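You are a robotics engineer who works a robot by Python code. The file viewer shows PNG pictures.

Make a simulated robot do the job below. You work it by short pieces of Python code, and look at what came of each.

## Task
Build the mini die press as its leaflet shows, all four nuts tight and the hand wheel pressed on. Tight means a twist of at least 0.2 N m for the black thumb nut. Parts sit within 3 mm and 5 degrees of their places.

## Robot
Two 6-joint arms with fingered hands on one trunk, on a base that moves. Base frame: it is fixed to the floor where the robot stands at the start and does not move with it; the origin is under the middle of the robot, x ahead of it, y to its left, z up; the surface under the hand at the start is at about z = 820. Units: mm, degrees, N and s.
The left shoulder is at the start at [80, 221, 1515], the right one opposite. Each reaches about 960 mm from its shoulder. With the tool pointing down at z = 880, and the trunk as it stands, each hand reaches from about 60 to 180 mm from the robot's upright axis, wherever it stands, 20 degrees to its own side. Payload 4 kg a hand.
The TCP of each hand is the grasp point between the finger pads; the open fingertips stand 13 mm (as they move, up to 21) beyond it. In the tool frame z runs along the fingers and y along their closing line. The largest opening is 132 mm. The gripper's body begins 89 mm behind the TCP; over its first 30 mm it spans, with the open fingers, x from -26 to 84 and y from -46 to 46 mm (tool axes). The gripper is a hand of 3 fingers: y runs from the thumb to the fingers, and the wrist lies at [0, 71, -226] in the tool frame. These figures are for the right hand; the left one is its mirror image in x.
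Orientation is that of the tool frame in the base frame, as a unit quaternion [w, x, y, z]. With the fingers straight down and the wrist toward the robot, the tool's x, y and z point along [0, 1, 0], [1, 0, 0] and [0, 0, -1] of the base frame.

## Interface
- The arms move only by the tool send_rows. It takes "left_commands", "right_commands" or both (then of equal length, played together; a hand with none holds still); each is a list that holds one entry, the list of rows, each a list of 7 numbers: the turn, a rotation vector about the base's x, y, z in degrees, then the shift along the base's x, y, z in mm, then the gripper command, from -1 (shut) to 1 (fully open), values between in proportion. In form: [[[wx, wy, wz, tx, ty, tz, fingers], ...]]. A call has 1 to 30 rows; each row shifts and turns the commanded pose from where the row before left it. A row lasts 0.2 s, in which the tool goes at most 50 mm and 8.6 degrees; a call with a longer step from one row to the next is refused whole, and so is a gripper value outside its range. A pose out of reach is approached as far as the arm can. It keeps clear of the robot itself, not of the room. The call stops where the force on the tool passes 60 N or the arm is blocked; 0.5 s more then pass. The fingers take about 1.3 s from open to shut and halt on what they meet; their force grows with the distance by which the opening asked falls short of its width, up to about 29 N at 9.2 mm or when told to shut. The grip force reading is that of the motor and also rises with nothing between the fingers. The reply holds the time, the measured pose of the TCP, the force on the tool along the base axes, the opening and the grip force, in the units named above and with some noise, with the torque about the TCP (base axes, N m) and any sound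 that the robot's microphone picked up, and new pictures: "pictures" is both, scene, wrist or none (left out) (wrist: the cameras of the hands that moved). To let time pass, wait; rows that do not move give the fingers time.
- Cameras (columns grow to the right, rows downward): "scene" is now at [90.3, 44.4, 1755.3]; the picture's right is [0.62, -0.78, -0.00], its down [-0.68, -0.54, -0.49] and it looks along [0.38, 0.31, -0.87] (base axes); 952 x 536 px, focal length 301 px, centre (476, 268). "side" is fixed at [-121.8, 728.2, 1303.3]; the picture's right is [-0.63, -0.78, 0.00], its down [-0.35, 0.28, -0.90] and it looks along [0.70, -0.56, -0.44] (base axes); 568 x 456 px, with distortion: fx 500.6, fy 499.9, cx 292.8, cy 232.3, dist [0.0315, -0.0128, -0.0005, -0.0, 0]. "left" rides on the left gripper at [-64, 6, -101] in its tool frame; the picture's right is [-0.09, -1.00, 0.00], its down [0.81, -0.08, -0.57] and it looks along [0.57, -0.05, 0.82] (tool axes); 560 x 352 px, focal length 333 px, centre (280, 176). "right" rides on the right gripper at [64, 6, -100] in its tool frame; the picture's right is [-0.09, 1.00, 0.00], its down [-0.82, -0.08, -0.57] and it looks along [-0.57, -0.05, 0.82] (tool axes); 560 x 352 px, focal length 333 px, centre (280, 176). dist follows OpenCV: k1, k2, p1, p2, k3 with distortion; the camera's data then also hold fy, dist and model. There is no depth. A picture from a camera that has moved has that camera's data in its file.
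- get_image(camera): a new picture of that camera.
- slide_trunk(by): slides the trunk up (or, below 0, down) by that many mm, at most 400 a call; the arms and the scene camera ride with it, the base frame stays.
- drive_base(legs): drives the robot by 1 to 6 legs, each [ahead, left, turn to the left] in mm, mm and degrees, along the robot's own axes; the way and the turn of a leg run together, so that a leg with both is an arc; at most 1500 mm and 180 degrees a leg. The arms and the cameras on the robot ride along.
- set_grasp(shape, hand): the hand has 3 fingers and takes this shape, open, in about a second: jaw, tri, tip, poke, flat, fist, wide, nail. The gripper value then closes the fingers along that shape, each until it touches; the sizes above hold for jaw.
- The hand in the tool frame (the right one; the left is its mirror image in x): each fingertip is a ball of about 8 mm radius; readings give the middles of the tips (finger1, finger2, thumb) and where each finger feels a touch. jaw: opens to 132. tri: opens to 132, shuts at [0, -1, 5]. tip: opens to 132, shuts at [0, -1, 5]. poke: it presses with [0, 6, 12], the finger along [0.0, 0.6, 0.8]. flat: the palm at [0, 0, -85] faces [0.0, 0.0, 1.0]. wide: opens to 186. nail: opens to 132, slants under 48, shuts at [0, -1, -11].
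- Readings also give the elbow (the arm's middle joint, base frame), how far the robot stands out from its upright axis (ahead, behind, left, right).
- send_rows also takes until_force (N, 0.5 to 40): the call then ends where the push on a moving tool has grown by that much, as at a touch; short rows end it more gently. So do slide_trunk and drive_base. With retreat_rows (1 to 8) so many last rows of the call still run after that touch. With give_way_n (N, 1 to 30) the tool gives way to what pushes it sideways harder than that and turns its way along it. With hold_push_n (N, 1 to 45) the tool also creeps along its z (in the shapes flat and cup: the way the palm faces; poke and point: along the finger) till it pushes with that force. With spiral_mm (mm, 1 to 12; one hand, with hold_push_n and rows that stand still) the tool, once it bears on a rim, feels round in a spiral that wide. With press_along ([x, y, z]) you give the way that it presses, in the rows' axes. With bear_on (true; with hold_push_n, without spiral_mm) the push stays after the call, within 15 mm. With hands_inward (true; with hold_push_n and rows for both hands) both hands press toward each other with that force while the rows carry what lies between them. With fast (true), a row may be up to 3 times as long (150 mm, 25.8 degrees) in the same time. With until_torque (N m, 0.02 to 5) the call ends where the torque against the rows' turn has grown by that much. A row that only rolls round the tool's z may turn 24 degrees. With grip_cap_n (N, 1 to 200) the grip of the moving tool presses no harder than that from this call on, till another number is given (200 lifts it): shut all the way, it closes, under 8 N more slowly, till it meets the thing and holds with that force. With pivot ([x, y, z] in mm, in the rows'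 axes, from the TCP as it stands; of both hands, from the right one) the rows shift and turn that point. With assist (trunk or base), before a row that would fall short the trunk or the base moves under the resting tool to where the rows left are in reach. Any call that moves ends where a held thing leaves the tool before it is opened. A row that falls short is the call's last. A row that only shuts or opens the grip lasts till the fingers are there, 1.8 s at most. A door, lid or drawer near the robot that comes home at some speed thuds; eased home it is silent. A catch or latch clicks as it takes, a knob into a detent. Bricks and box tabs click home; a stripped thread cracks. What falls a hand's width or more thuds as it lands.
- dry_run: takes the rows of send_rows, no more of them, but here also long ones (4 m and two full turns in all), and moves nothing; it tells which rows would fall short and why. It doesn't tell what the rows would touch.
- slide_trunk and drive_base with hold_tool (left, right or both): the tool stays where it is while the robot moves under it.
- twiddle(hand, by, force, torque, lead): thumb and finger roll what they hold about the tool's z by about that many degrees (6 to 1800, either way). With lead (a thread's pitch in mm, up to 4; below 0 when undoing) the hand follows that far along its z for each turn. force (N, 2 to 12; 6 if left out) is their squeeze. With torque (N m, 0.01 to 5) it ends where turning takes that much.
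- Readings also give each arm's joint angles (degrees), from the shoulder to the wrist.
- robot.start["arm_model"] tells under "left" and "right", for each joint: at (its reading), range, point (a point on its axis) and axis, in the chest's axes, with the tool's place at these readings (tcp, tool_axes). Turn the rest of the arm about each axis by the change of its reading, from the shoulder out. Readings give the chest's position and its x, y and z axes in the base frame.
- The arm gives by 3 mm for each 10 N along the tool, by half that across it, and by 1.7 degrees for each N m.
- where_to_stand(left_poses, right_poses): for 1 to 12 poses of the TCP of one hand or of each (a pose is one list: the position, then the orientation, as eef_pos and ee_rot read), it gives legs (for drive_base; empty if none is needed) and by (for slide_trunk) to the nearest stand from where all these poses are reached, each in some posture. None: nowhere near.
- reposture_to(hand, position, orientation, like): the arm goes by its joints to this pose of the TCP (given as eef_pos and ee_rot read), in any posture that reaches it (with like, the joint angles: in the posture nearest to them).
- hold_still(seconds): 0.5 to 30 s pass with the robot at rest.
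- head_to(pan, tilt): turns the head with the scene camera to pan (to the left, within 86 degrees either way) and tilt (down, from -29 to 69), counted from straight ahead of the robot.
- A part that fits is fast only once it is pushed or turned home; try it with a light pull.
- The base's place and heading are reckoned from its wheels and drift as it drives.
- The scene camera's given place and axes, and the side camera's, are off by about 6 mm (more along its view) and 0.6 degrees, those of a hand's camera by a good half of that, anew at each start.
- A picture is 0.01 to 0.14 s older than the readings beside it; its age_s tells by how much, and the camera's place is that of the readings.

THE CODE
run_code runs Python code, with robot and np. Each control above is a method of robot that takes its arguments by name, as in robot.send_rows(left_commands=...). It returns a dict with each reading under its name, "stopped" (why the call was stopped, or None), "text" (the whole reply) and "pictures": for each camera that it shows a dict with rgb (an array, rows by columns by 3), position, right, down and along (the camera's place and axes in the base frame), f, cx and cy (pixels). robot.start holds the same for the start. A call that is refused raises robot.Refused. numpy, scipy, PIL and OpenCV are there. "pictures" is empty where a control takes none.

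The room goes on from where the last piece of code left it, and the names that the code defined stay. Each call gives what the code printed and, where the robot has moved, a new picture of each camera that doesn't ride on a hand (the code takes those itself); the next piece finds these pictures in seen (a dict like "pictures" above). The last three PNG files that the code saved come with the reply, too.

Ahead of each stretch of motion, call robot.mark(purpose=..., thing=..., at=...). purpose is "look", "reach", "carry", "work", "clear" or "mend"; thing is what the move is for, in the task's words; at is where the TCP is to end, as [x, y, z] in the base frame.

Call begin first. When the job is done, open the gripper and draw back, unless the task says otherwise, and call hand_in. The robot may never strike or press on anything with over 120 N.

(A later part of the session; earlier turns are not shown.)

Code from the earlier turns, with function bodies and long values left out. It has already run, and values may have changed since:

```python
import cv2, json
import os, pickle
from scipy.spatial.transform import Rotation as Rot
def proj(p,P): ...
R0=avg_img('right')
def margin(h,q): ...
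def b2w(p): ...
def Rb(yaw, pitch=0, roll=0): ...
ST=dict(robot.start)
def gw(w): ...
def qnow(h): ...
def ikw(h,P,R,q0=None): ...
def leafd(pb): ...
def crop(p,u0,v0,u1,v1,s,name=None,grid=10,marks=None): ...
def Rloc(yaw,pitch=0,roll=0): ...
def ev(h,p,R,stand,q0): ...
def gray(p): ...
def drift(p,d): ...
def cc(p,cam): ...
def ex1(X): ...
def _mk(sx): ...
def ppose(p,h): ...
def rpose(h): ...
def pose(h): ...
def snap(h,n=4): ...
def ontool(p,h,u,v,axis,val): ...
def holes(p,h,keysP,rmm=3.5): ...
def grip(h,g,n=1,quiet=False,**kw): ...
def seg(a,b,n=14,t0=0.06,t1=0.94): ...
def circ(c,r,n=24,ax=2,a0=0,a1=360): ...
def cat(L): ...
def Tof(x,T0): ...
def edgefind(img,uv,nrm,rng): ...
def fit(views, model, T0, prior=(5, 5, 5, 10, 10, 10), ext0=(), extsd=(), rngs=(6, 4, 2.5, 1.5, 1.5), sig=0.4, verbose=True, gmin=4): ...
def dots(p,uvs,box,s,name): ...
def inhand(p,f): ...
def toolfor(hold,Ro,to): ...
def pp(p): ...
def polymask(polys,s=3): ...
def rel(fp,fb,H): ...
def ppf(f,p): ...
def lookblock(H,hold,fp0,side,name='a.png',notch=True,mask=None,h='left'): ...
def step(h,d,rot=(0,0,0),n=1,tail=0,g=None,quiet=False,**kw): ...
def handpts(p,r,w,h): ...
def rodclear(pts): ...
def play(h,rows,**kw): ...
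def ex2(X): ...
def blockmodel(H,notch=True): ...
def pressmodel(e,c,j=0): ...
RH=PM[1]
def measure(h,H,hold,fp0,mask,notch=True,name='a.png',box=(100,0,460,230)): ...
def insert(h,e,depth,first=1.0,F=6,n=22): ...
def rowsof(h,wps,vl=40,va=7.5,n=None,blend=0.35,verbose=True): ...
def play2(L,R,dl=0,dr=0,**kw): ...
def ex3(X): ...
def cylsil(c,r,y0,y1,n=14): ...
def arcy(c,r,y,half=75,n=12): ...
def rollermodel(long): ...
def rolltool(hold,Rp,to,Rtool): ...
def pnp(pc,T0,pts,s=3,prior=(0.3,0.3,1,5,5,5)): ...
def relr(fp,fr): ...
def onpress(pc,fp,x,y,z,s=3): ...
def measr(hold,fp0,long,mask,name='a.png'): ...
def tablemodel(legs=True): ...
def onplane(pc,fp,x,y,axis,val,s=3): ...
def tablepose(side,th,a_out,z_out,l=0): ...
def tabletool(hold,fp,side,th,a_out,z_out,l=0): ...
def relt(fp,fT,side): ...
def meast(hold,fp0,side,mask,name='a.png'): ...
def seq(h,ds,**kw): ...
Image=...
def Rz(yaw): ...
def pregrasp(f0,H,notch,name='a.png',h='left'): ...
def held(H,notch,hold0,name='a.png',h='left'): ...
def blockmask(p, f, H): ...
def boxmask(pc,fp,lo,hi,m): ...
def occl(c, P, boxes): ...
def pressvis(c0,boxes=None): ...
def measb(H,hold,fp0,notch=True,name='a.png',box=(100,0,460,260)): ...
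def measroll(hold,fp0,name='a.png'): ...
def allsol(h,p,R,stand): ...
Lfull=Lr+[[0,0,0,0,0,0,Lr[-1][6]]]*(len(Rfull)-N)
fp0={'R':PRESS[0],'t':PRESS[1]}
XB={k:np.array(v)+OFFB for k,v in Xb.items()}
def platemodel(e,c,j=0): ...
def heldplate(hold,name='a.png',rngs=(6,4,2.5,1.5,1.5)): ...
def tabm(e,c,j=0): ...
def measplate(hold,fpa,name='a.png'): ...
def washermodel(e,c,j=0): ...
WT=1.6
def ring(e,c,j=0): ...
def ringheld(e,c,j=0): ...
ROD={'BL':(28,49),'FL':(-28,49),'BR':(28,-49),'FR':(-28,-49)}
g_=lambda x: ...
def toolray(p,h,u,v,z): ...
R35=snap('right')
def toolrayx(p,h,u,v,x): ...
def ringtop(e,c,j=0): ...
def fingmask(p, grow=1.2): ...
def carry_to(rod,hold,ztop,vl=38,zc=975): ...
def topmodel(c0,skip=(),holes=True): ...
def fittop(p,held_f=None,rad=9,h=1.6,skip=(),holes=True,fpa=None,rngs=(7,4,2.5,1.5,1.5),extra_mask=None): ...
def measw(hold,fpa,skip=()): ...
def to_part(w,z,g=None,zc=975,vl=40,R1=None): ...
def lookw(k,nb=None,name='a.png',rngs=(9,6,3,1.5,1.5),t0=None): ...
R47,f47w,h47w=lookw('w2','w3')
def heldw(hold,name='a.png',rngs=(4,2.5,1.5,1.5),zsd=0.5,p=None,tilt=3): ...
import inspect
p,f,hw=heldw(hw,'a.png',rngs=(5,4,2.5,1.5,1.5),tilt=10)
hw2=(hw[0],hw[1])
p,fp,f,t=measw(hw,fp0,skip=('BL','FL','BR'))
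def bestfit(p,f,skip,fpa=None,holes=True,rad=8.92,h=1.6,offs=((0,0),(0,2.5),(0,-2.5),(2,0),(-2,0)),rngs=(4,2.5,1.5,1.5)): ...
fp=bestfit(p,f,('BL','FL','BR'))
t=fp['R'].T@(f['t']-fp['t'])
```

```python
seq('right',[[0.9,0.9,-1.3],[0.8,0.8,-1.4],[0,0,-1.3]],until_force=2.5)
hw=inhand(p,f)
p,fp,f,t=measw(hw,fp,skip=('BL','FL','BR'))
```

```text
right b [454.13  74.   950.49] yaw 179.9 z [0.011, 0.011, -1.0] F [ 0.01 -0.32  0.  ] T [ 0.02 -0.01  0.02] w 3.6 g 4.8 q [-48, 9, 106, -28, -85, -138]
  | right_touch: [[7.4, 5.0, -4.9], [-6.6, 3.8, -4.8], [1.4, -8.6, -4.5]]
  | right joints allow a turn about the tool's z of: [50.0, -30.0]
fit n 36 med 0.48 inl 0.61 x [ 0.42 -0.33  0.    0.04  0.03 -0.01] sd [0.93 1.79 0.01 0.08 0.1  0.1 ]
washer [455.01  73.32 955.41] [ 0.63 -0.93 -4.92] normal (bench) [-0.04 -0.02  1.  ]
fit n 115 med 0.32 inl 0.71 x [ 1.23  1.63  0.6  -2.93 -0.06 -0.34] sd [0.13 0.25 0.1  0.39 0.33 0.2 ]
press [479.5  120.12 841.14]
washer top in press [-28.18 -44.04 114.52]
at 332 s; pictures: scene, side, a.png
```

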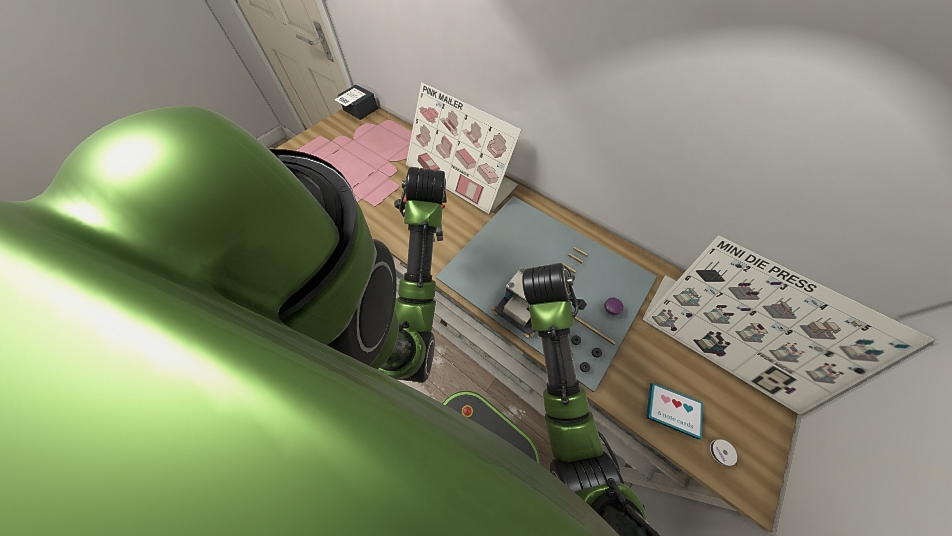

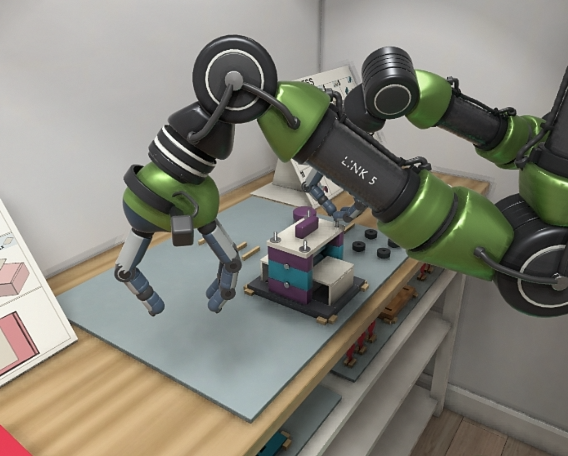

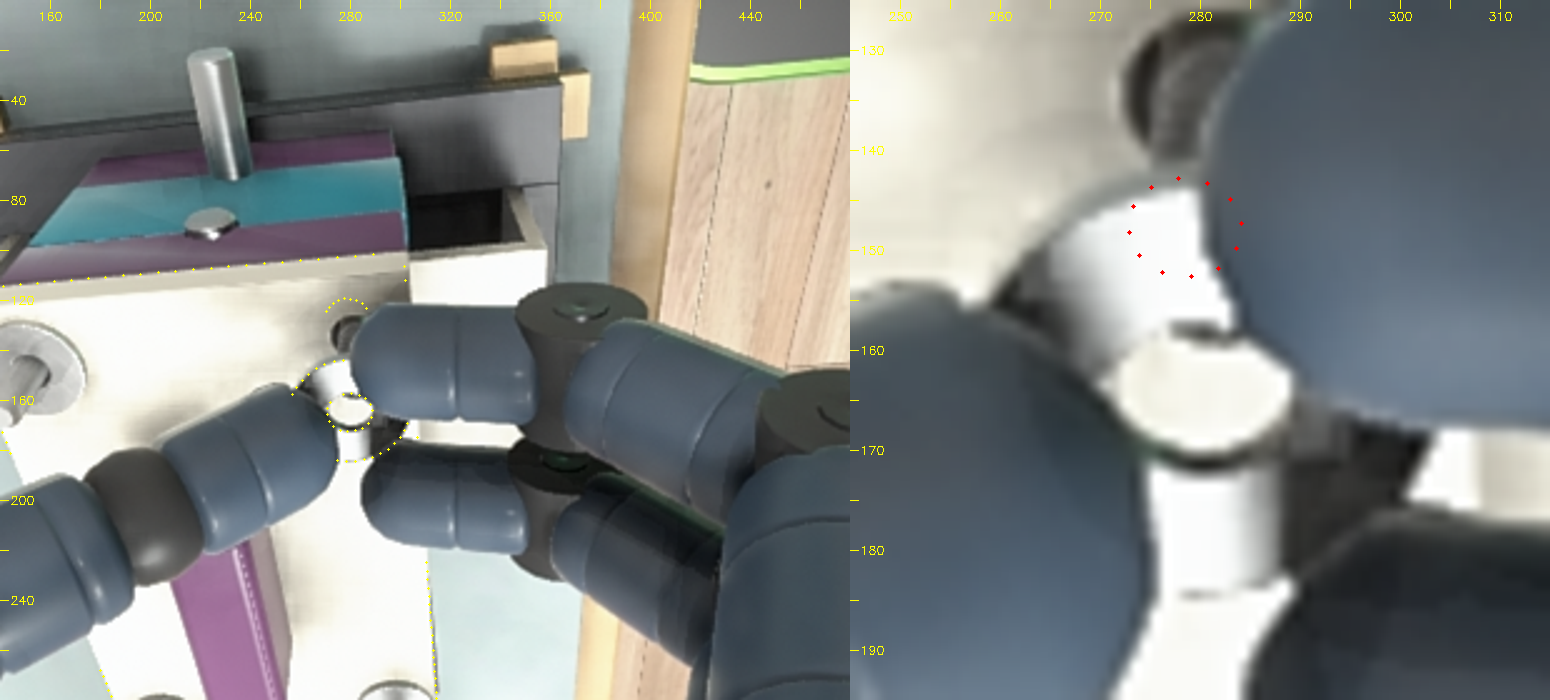

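```python
def measw(hold,fpa,skip=()):
    p,f,hh=heldw(hold,'b.png',zsd=0.1); fp=bestfit(p,f,skip,fpa=fp0)
    t=fp['R'].T@(f['t']-fp['t']); print('washer top in press',t)
    a=crop(p,245,125,315,195,10,grid=5)
    pc=cc(p,'right')
    for k,(x,y) in ROD.items():
        for q in proj(pc,circ([x,y,RH],2.1,12)[0]@fp['R'].T+fp['t']): cv2.circle(a,tuple(int(round(t_)) for t_ in (q-[245,125])*10-0.5),2,(255,0,0),-1)
    dots(p,fp['uv']+f['uv'],(140,0,480,280),2.5,'a.png'); Image.fromarray(np.hstack([np.array(Image.open('a.png')),a])).save('a.png')
    os.remove('b.png')
    return p,fp,f,t
p,fp,f,t=measw(hw,fp0,skip=('BL','FL','BR'))
```

```text
fit n 36 med 0.48 inl 0.61 x [ 0.32 -0.41 -0.    0.04  0.04 -0.01] sd [0.95 1.76 0.01 0.08 0.1  0.1 ]
washer [455.    73.34 955.41] [ 0.61 -0.92 -4.92] normal (bench) [-0.04 -0.02  1.  ]
fit n 109 med 0.19 inl 0.87 x [ 0.07  0.   -0.1  -2.39  1.3  -1.86] sd [0.08 0.12 0.05 0.19 0.21 0.13]
press [482.01 121.3  840.14]
washer top in press [-26.92 -47.86 115.33]
at 332 s; pictures: a.png
```

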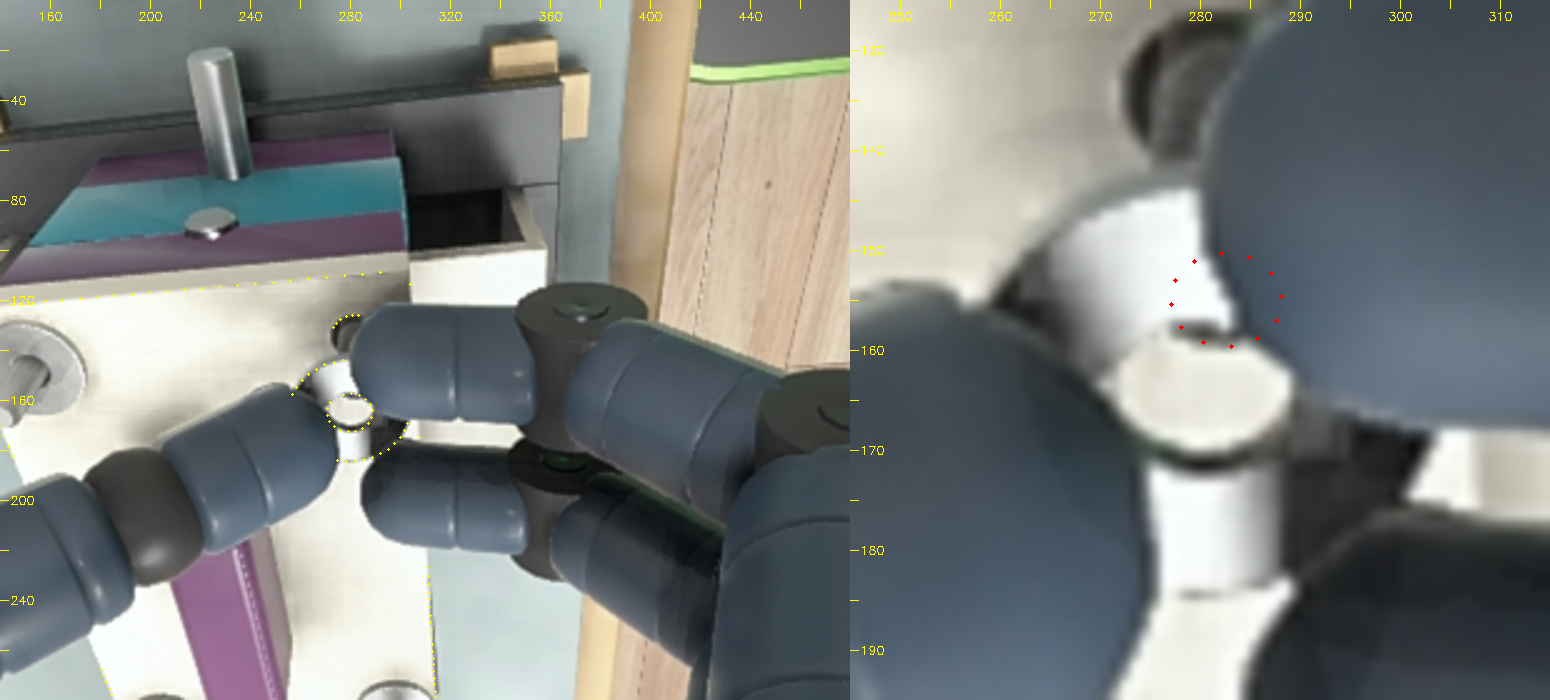

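```python
seq('right',[[-0.35,-0.4,-0.8],[-0.35,-0.4,-0.8],[0,0,-0.7]],until_force=2.5)
hw=inhand(p,f)
p,fp,f,t=measw(hw,fp,skip=('BL','FL','BR'))
```

```text
right b [454.68  71.96 948.28] yaw 180.0 z [0.013, 0.014, -1.0] F [-0.31  0.72 -0.4 ] T [-0.01  0.    0.03] w 3.6 g 5.2 q [-48, 9, 106, -28, -85, -138]
  | right_touch: [[7.0, 4.5, -4.8], [-6.5, 4.0, -5.4], [0.3, -9.1, -4.2]]
  | right joints allow a turn about the tool's z of: [50.0, -30.0]
fit n 37 med 0.59 inl 0.62 x [ 0.08 -0.66  0.   -0.01 -0.02 -0.01] sd [0.91 1.64 0.01 0.08 0.1  0.1 ]
washer [455.54  71.27 953.19] [ 0.62 -0.92 -4.91] normal (bench) [-0.05 -0.02  1.  ]
fit n 111 med 0.19 inl 0.89 x [ 0.21  0.03  0.   -2.14  0.47 -1.6 ] sd [0.09 0.13 0.06 0.2  0.23 0.13]
press [482.26 120.47 840.4 ]
washer top in press [-26.79 -48.79 112.96]
at 333 s; pictures: scene, side, a.png
```

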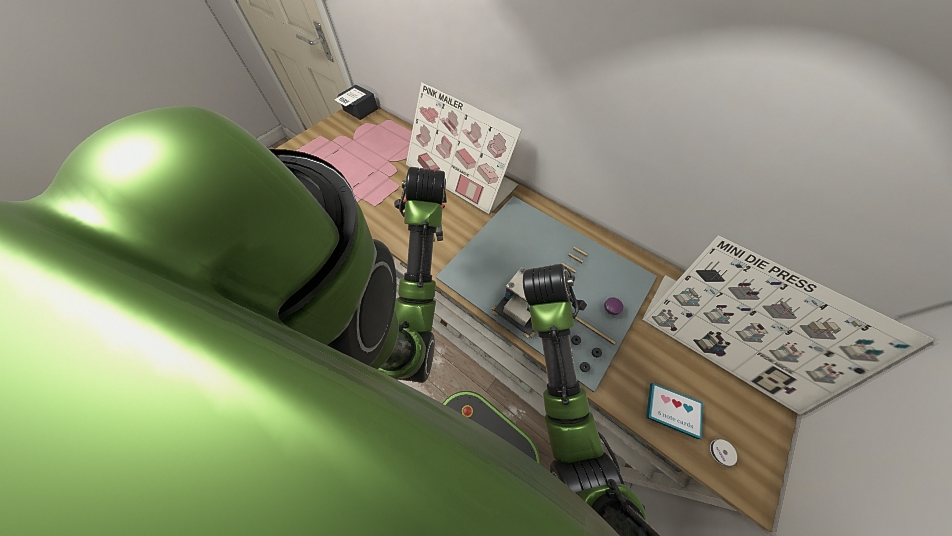

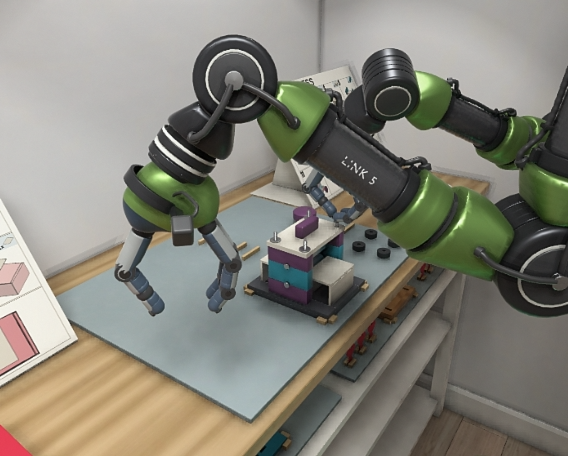

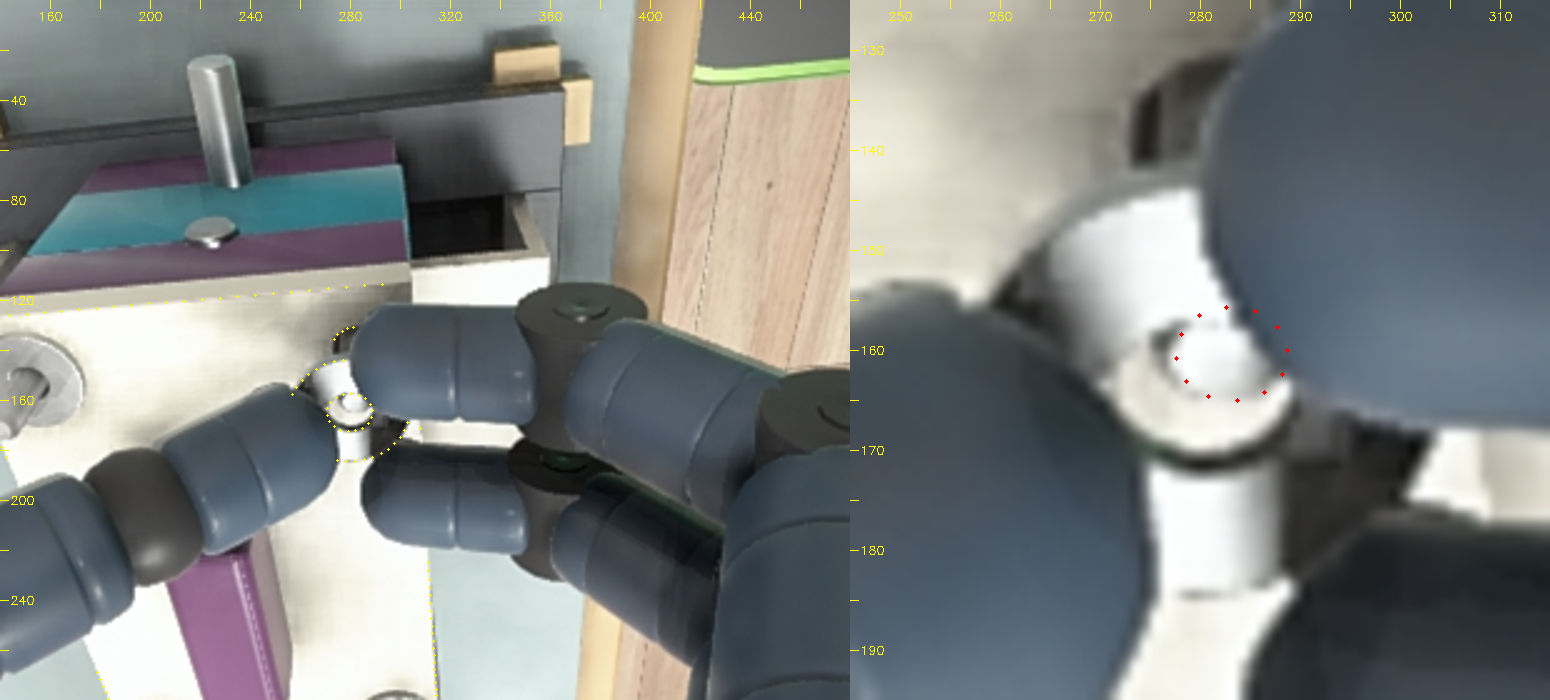

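```python
seq('right',[[-0.6,0,-0.6],[-0.3,0,-0.9]]+[[0,0,-1.1]]*5,until_force=2.5)
hw=inhand(p,f)
p,fp,f,t=measw(hw,fp,skip=('BL','FL','BR'))
```

```text
right b [454.01  73.67 942.64] yaw 179.9 z [0.013, 0.013, -1.0] F [-0.84 -2.15 -0.2 ] T [0.02 0.   0.01] w 3.6 g 5.2 q [-48, 9, 105, -29, -84, -137]
  | right_touch: [[6.9, 5.4, -5.9], [-7.0, 4.0, -4.6], [0.7, -9.3, -4.7]]
  | right joints allow a turn about the tool's z of: [50.0, -30.0]
fit n 36 med 0.53 inl 0.61 x [ 0.22  0.89 -0.    0.02  0.06  0.  ] sd [0.96 1.78 0.01 0.09 0.11 0.1 ]
washer [454.88  73.04 947.56] [ 0.56 -0.93 -4.92] normal (bench) [-0.04 -0.02  1.  ]
fit n 110 med 0.22 inl 0.85 x [ 0.    0.23 -0.18 -0.18 -1.4  -0.13] sd [0.09 0.18 0.08 0.29 0.24 0.14]
press [482.22 121.1  841.87]
washer top in press [-27.6  -48.13 105.58]
at 335 s; pictures: scene, side, a.png
```

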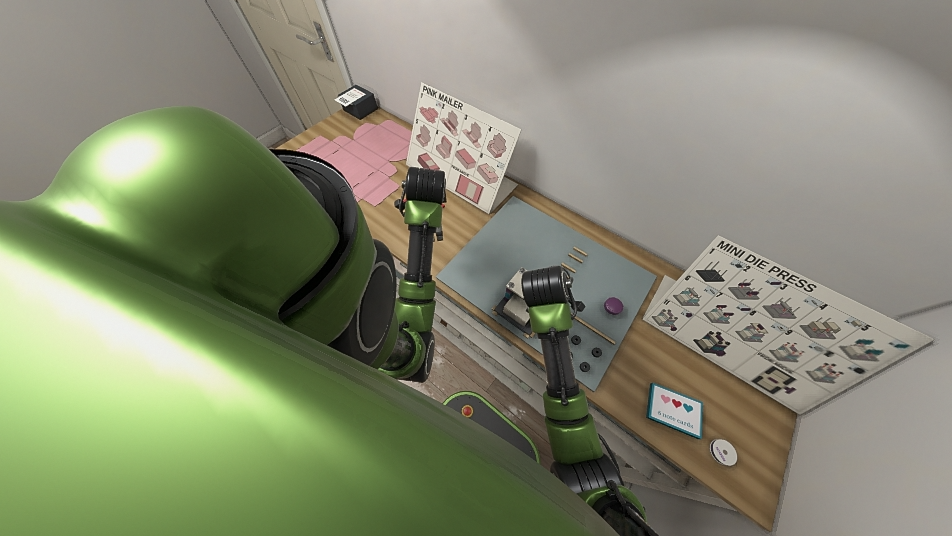

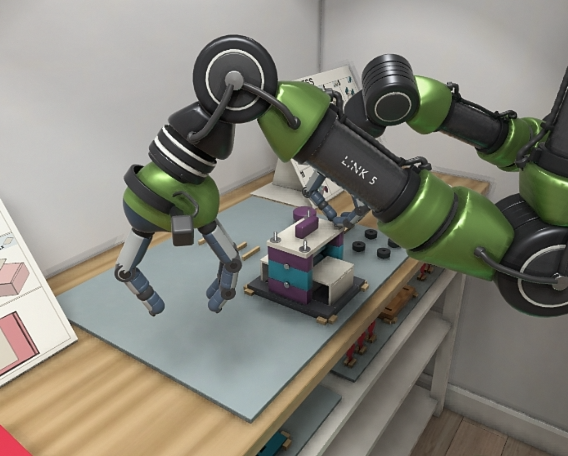

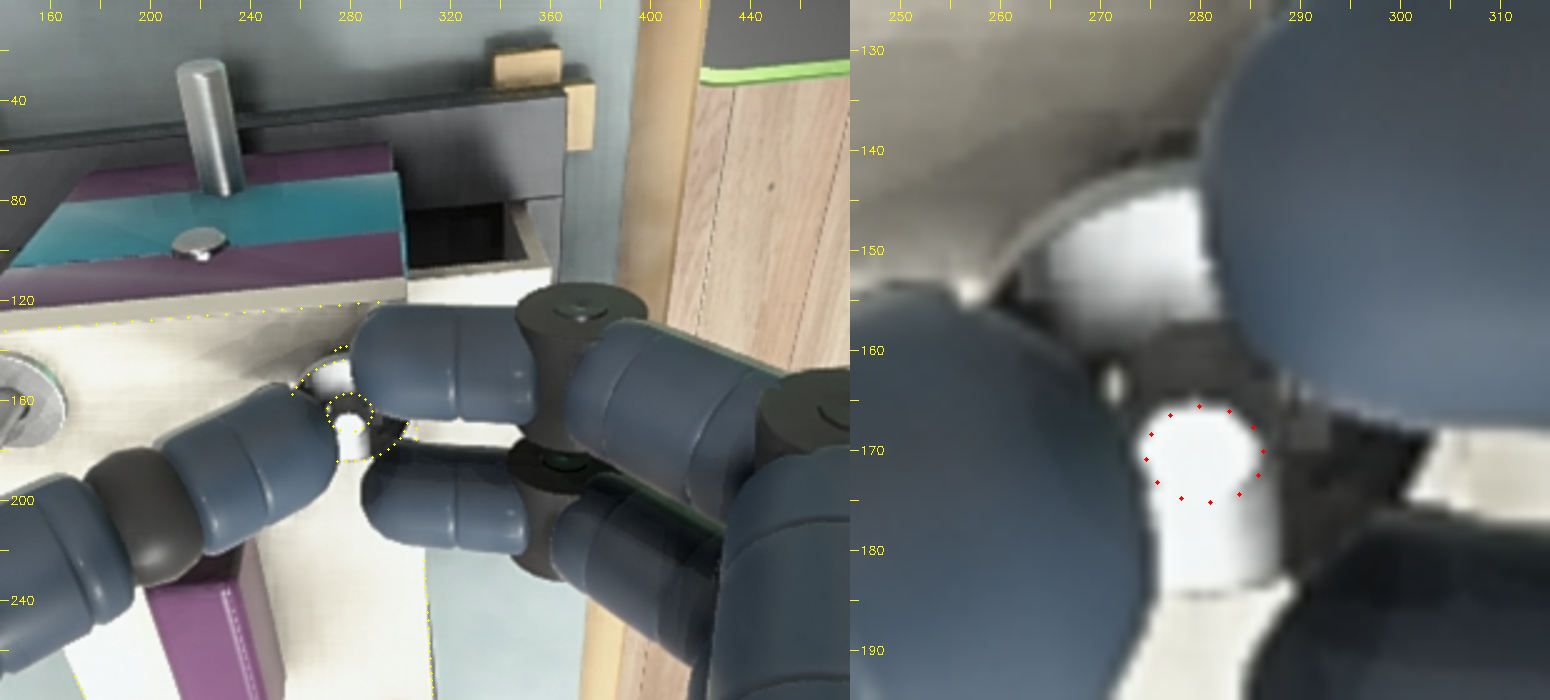

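```python
robot.mark(purpose='clear',thing='fourth washer',at=[float(x) for x in pose('right')[0]])
grip('right',gw(26))
p=snap('right'); crop(p,100,80,420,352,4,'b.png');
os.remove('a.png')
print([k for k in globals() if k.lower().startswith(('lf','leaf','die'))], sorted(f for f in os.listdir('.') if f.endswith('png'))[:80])
```

```text
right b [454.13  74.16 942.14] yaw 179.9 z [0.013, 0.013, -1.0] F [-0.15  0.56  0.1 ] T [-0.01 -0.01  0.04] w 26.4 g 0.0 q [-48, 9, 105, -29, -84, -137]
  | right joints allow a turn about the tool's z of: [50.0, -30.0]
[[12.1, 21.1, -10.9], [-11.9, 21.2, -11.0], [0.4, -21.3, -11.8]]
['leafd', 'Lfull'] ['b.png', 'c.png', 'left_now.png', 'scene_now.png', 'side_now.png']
at 336 s; pictures: scene, side, b.png
```

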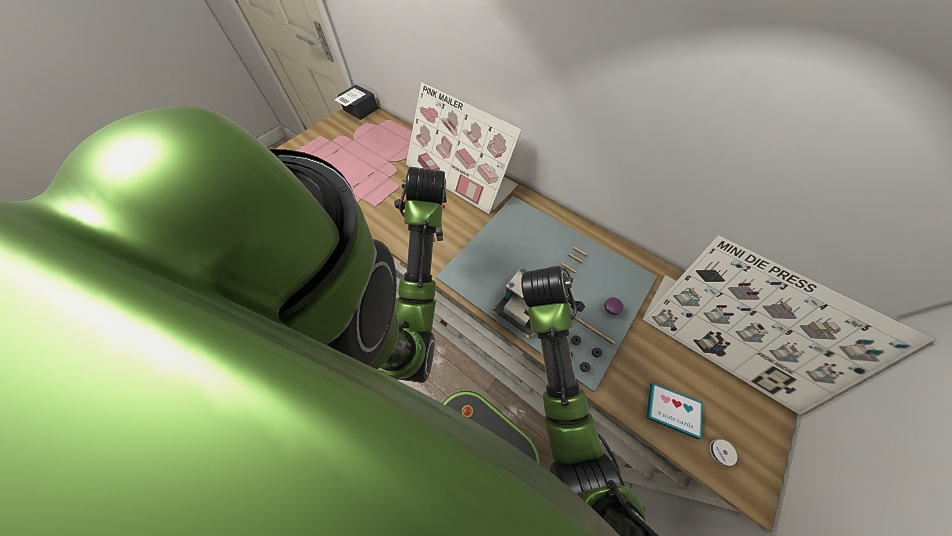

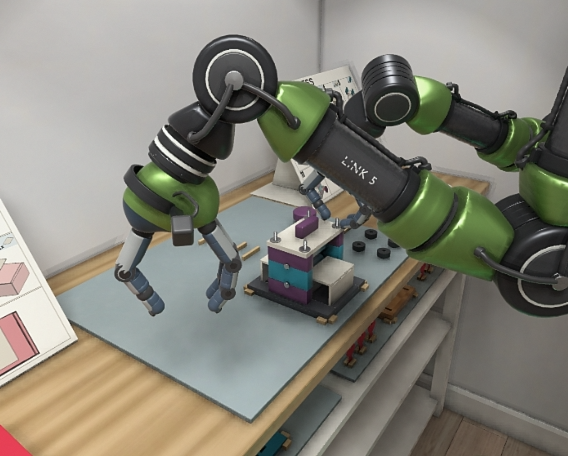

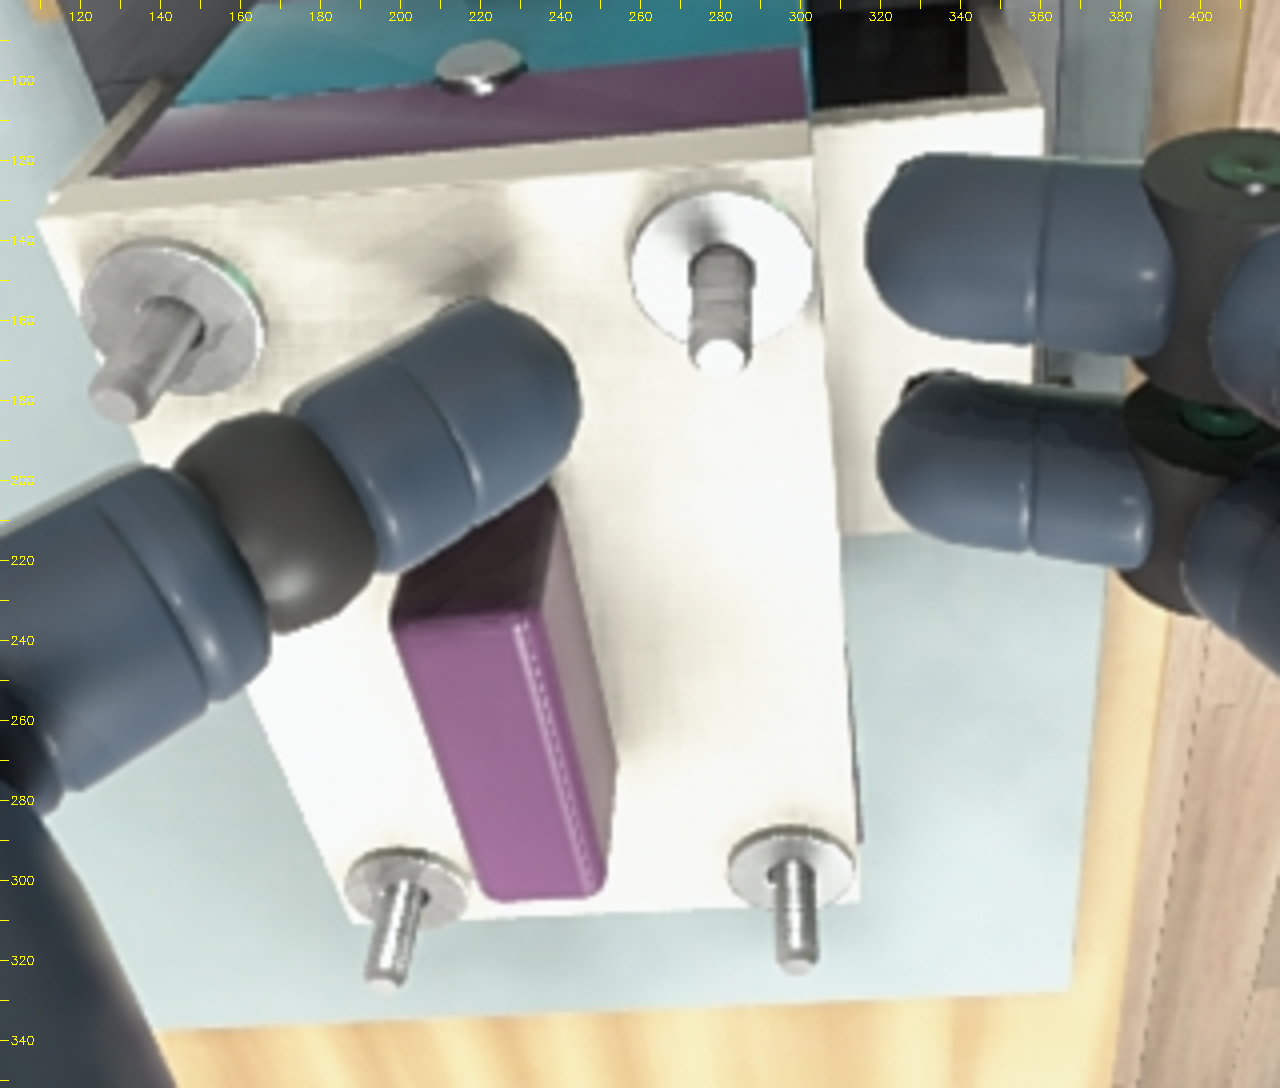

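```python
print(type(Lfull), getattr(Lfull,'shape',None), type(leafd))
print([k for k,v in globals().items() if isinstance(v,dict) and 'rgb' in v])
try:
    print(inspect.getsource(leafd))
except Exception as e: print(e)
ps=snap('scene',6); crop(ps,670,280,830,410,8,'a.png',grid=0)
crop(ps,555,290,635,380,10,'b.png');
```

```text
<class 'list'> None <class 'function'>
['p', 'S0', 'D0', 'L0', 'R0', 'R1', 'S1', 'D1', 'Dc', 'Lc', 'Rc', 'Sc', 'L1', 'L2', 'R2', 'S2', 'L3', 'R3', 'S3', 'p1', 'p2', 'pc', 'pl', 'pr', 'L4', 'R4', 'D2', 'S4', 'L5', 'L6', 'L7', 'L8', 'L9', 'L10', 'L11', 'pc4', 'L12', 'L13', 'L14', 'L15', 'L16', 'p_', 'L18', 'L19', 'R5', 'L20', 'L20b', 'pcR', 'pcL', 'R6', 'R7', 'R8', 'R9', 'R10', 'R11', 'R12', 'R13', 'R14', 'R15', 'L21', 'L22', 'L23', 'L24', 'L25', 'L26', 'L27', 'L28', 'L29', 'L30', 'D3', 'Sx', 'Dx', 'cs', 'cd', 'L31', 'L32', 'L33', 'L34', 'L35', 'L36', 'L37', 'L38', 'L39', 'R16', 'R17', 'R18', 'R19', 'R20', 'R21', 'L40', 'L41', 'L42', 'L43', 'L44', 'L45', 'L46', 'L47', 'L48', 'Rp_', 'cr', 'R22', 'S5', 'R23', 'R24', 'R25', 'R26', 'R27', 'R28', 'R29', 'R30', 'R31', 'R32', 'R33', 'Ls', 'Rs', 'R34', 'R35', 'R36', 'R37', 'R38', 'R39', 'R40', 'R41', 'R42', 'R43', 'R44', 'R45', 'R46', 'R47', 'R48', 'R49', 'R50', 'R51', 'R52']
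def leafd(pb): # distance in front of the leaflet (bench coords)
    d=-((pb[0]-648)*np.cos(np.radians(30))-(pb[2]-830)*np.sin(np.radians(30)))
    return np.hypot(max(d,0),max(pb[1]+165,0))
at 336 s; pictures: a.png, b.png
```

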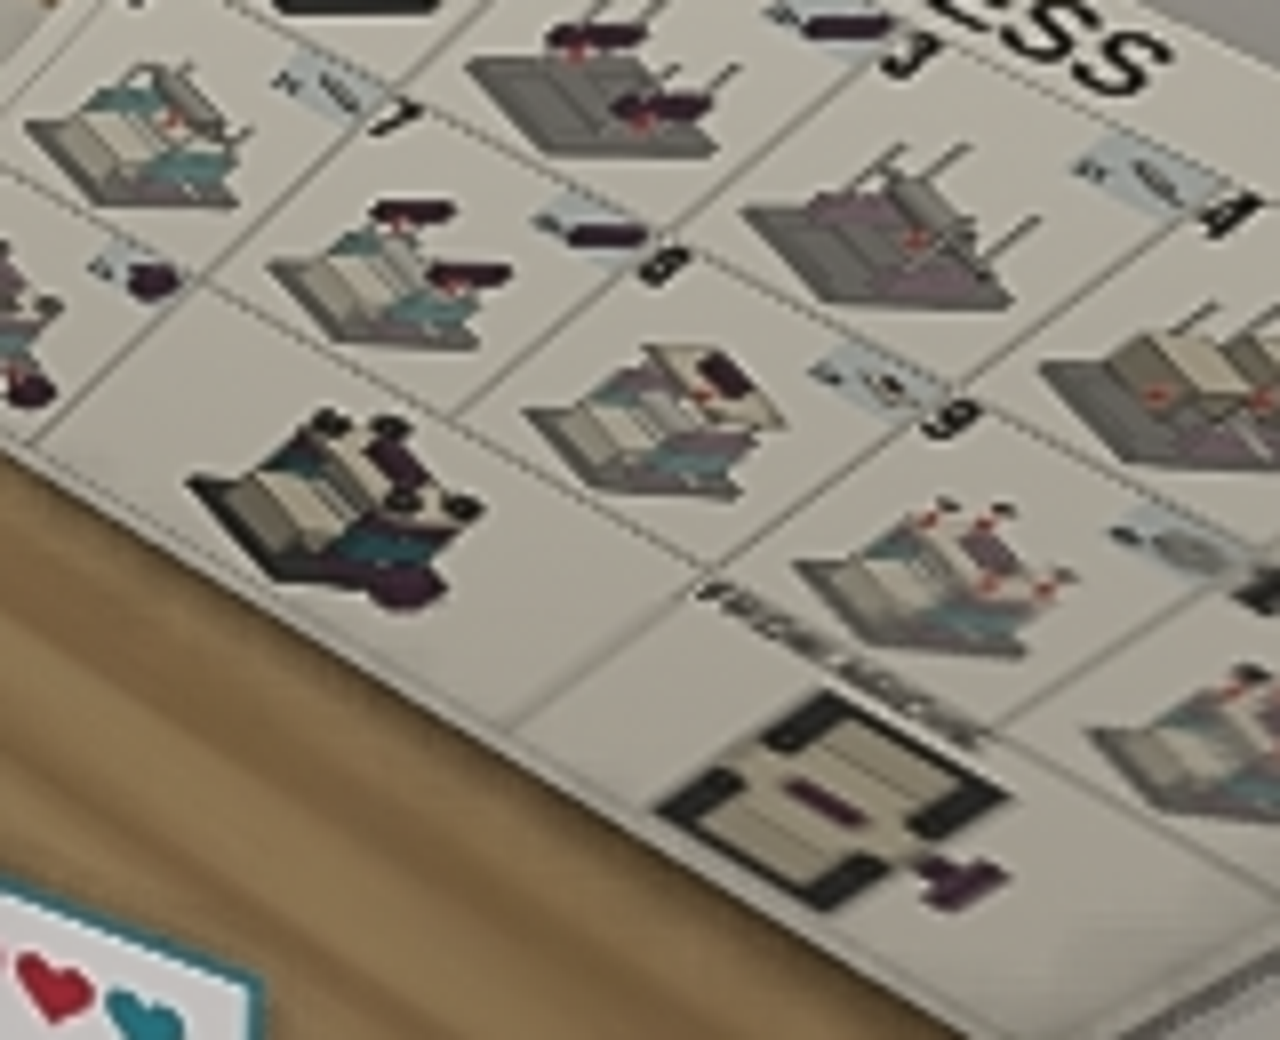

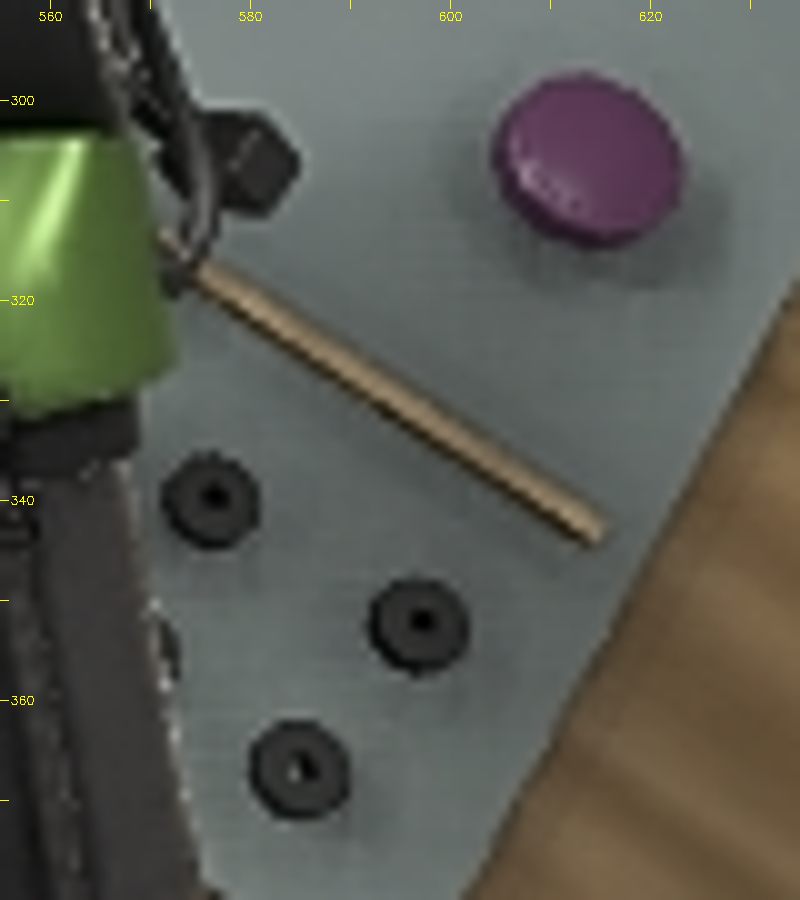

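```python
c=[]
for k,v in list(globals().items()):
    if isinstance(v,dict) and 'rgb' in v and k[0]=='R' and k[1:].isdigit() and 'ep' in v:
        try: pc=cc(v,'right')
        except Exception as e: continue
        for n in ['nBL','nBR','nFL','nFR','wheel']:
            if n not in XB: continue
            W=b2w(XB[n]); z=(W-pc['position'])@pc['along']
            if z<20: continue
            u=proj(pc,W)
            if 25<u[0]<535 and 25<u[1]<327: c.append((round(z),k,n,u.round().tolist(),round(float(np.degrees(np.arcsin((pc['position'][2]-W[2])/np.linalg.norm(pc['position']-W)))))))
print(XB.keys()); 
for x in sorted(c)[:50]: print(x)
```

```text
dict_keys(['T2bFR', 'T2tBR', 'T2tFR', 'bpFR', 'c1F', 'c2B', 'lAB', 'lAF', 'lBB', 'mFR', 'nBL', 'nBR', 'nFL', 'nFR', 'pB1', 'pBL1', 'pF0', 'pF1', 'pFL0', 'pFL1', 'r2endR', 'rbBL', 'rbBR', 'rbFL', 'rbFR', 'rtBL', 'rtBR', 'rtFL', 'rtFR', 't1B', 't1F', 'tpBL', 'tpBR', 'tpFL', 'tpFR', 'w1', 'w2', 'w3', 'w4', 'wh', 'c1B', 'lBF', 'mFL', 't2B', 't2F', 'lA2B', 'lA2F', 'bpBR', 'pB0'])
(107, 'R35', 'nBL', [265.0, 26.0], 79)
(116, 'R34', 'nBL', [265.0, 29.0], 79)
(116, 'R49', 'nBL', [453.0, 152.0], 50)
(117, 'R48', 'nBL', [453.0, 153.0], 50)
(117, 'R50', 'nBL', [452.0, 151.0], 48)
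(119, 'R51', 'nBL', [453.0, 145.0], 49)
(123, 'R52', 'nBL', [444.0, 139.0], 50)
(130, 'R47', 'nBL', [431.0, 140.0], 53)
(259, 'R0', 'nBR', [136.0, 88.0], 60)
(268, 'R0', 'nFR', [73.0, 104.0], 52)
at 336 s; pictures: none, as the robot has not moved
```

```python
A=crop(R35,200,0,340,110,6); B=crop(R47,370,80,510,190,6); Image.fromarray(np.hstack([A,B])).save('a.png')
pd=snap('side',8); crop(pd,340,220,410,270,16,'b.png',grid=5)
crop(R0,20,0,300,200,5,'c.png'); print({k:XB[k] for k in['nBL','nBR','nFL','nFR','wh']})
```

```text
{'nBL': array([472.61, -53.33, 842.38]), 'nBR': array([ 476.68, -115.11,  842.39]), 'nFL': array([420.77, -55.8 , 842.36]), 'nFR': array([ 421.56, -107.54,  842.38]), 'wh': array([621.6 , -87.63, 864.1 ])}
at 336 s; pictures: a.png, b.png, c.png
```

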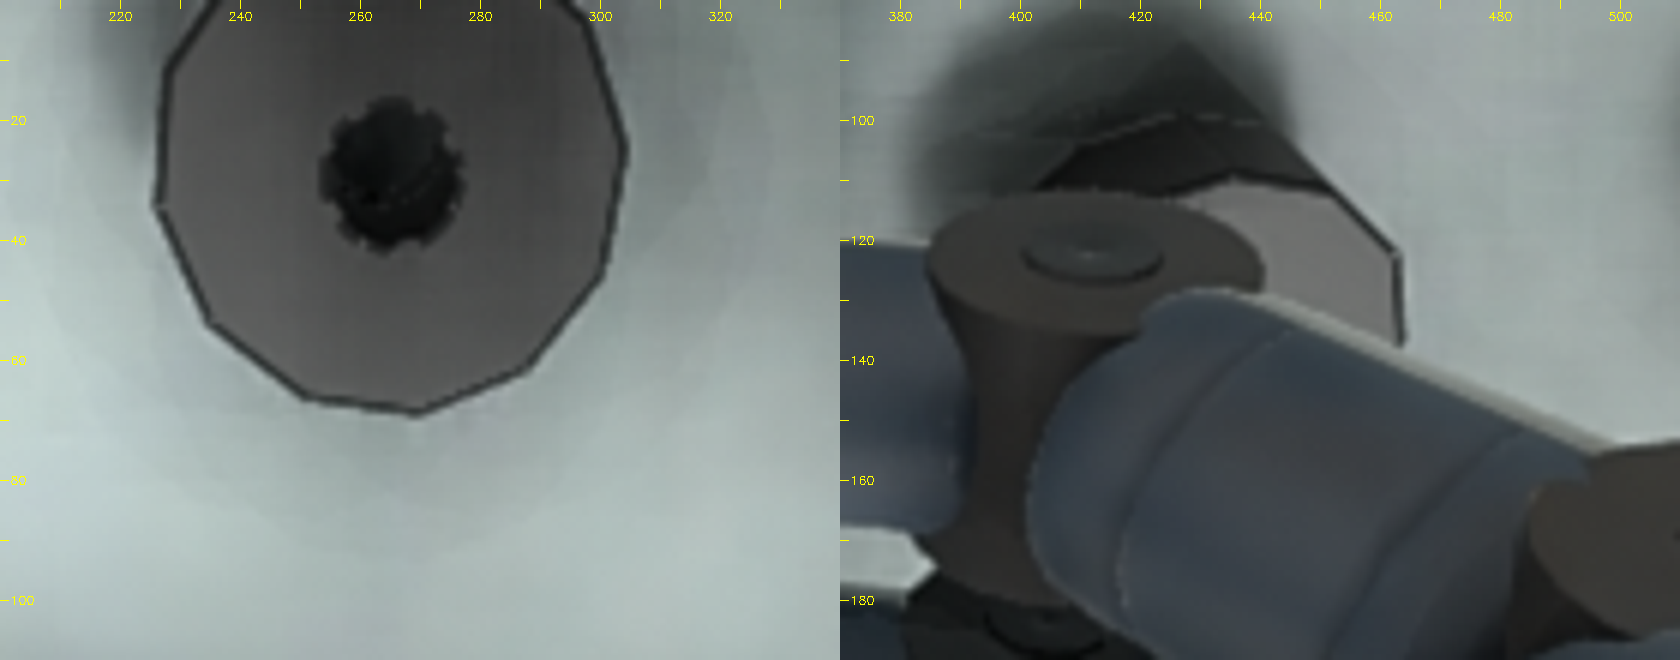

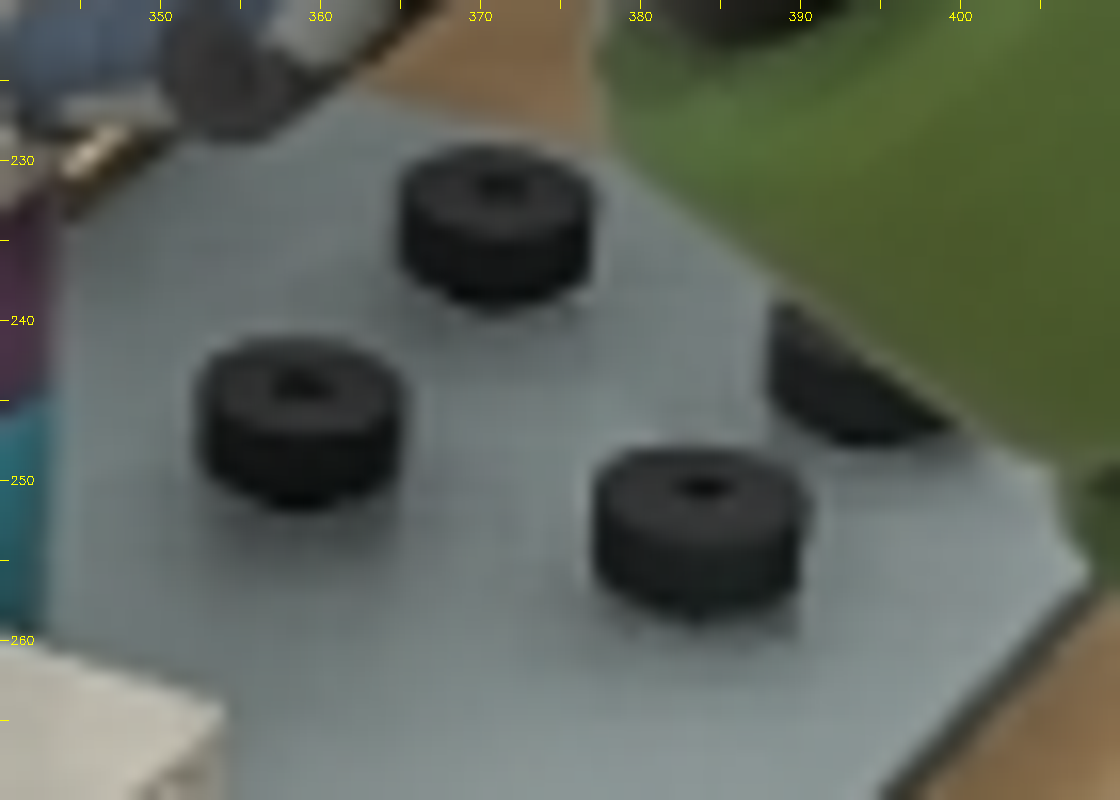

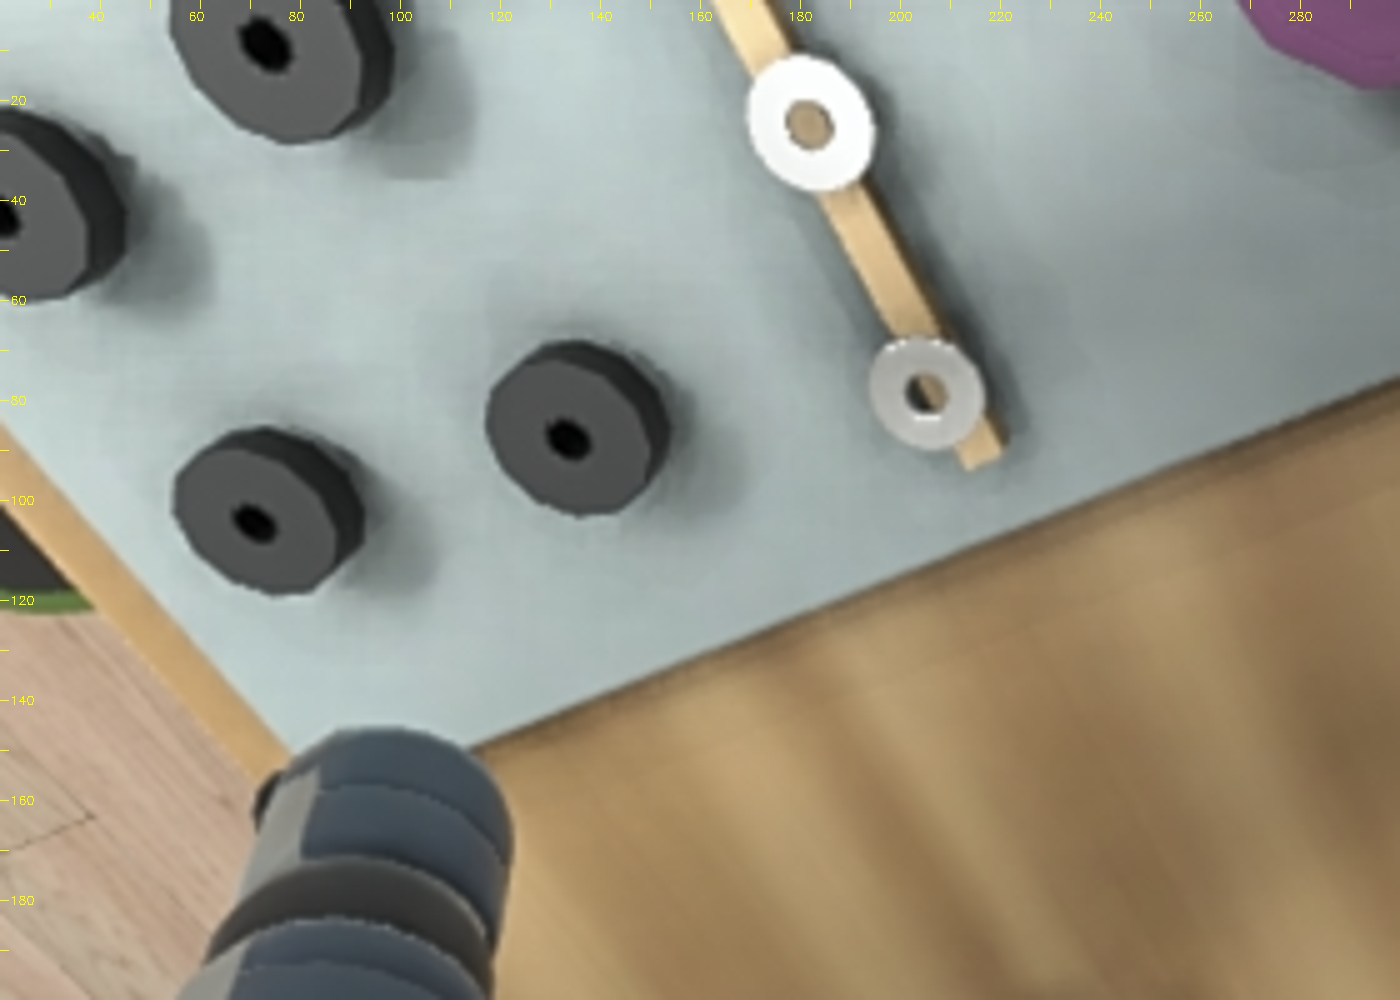

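```python
def yawscan(h,pb,stand=None,y0=180,q0=None,lo=-200,hi=320,st=10):
    out={}
    for sg in(1,-1):
        q=qnow(h) if q0 is None else q0
        for y in range(y0,hi if sg>0 else lo,sg*st):
            if stand is None:
                q2,ok=ikw(h,b2w(pb),Rb(y),q); m=margin(h,q2) if ok else -99
            else: q2,m=ev(h,pb,Rloc(y),stand,q)
            if m<0: break
            q=q2; out[y]=(round(m),q.round().astype(int).tolist())
    return dict(sorted(out.items()))
for k,(x,y) in ROD.items():
    o=yawscan('right',[482.3+x,120.5+y,955],y0=170); print(k,{y:v[0] for y,v in o.items()}); print('   ',list(o.items())[0],list(o.items())[-1])
for k in['nBL','nBR','nFL','nFR']:
    o=yawscan('right',[*XB[k][:2],843],y0=170); print(k,{y:v[0] for y,v in o.items()})
print()
for k,(x,y) in ROD.items():
    o=yawscan('left',[482.3+x,120.5+y,955],y0=220,hi=600); print(k,{y:v[0] for y,v in o.items()})
```

```text
BL {120: 4, 130: 9, 140: 14, 150: 19, 160: 24, 170: 29, 180: 34, 190: 30, 200: 19, 210: 9}
    (120, (4, [-52, 39, 61, -40, -111, -80])) (210, (9, [-47, 23, 87, -11, -72, -163]))
FL {130: 3, 140: 8, 150: 13, 160: 19, 170: 24, 180: 29, 190: 33, 200: 23, 210: 13, 220: 2}
    (130, (3, [-56, 30, 75, -42, -112, -88])) (220, (2, [-51, 17, 96, -7, -74, -170]))
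BR {120: 2, 130: 7, 140: 13, 150: 18, 160: 23, 170: 28, 180: 30, 190: 21, 200: 10}
    (120, (2, [-45, 26, 83, -43, -113, -91])) (200, (10, [-40, 14, 101, -13, -76, -162]))
FR {130: 2, 140: 8, 150: 13, 160: 19, 170: 24, 180: 28, 190: 24, 200: 14, 210: 4}
    (130, (2, [-50, 18, 94, -43, -113, -98])) (210, (4, [-43, 7, 109, -8, -77, -168]))
nBL {100: 4, 110: 9, 120: 15, 130: 21, 140: 27, 150: 34, 160: 40, 170: 38, 180: 27, 190: 14, 200: 1}
nBR {90: 2, 100: 7, 110: 13, 120: 19, 130: 26, 140: 32, 150: 38, 160: 40, 170: 29, 180: 17, 190: 4}
nFL {100: 0, 110: 6, 120: 12, 130: 18, 140: 24, 150: 31, 160: 37, 170: 39, 180: 31, 190: 19, 200: 6}
nFR {100: 4, 110: 9, 120: 16, 130: 22, 140: 28, 150: 35, 160: 37, 170: 35, 180: 23, 190: 10}

BL {190: 7, 200: 18, 210: 27, 220: 25, 230: 20, 240: 14, 250: 8, 260: 3}
FL {190: 8, 200: 19, 210: 21, 220: 22, 230: 18, 240: 12, 250: 6, 260: 0}
BR {180: 10, 190: 20, 200: 28, 210: 24, 220: 19, 230: 13, 240: 7, 250: 2}
FR {170: 3, 180: 13, 190: 23, 200: 24, 210: 21, 220: 15, 230: 10, 240: 4}
at 336 s; pictures: none, as the robot has not moved
```

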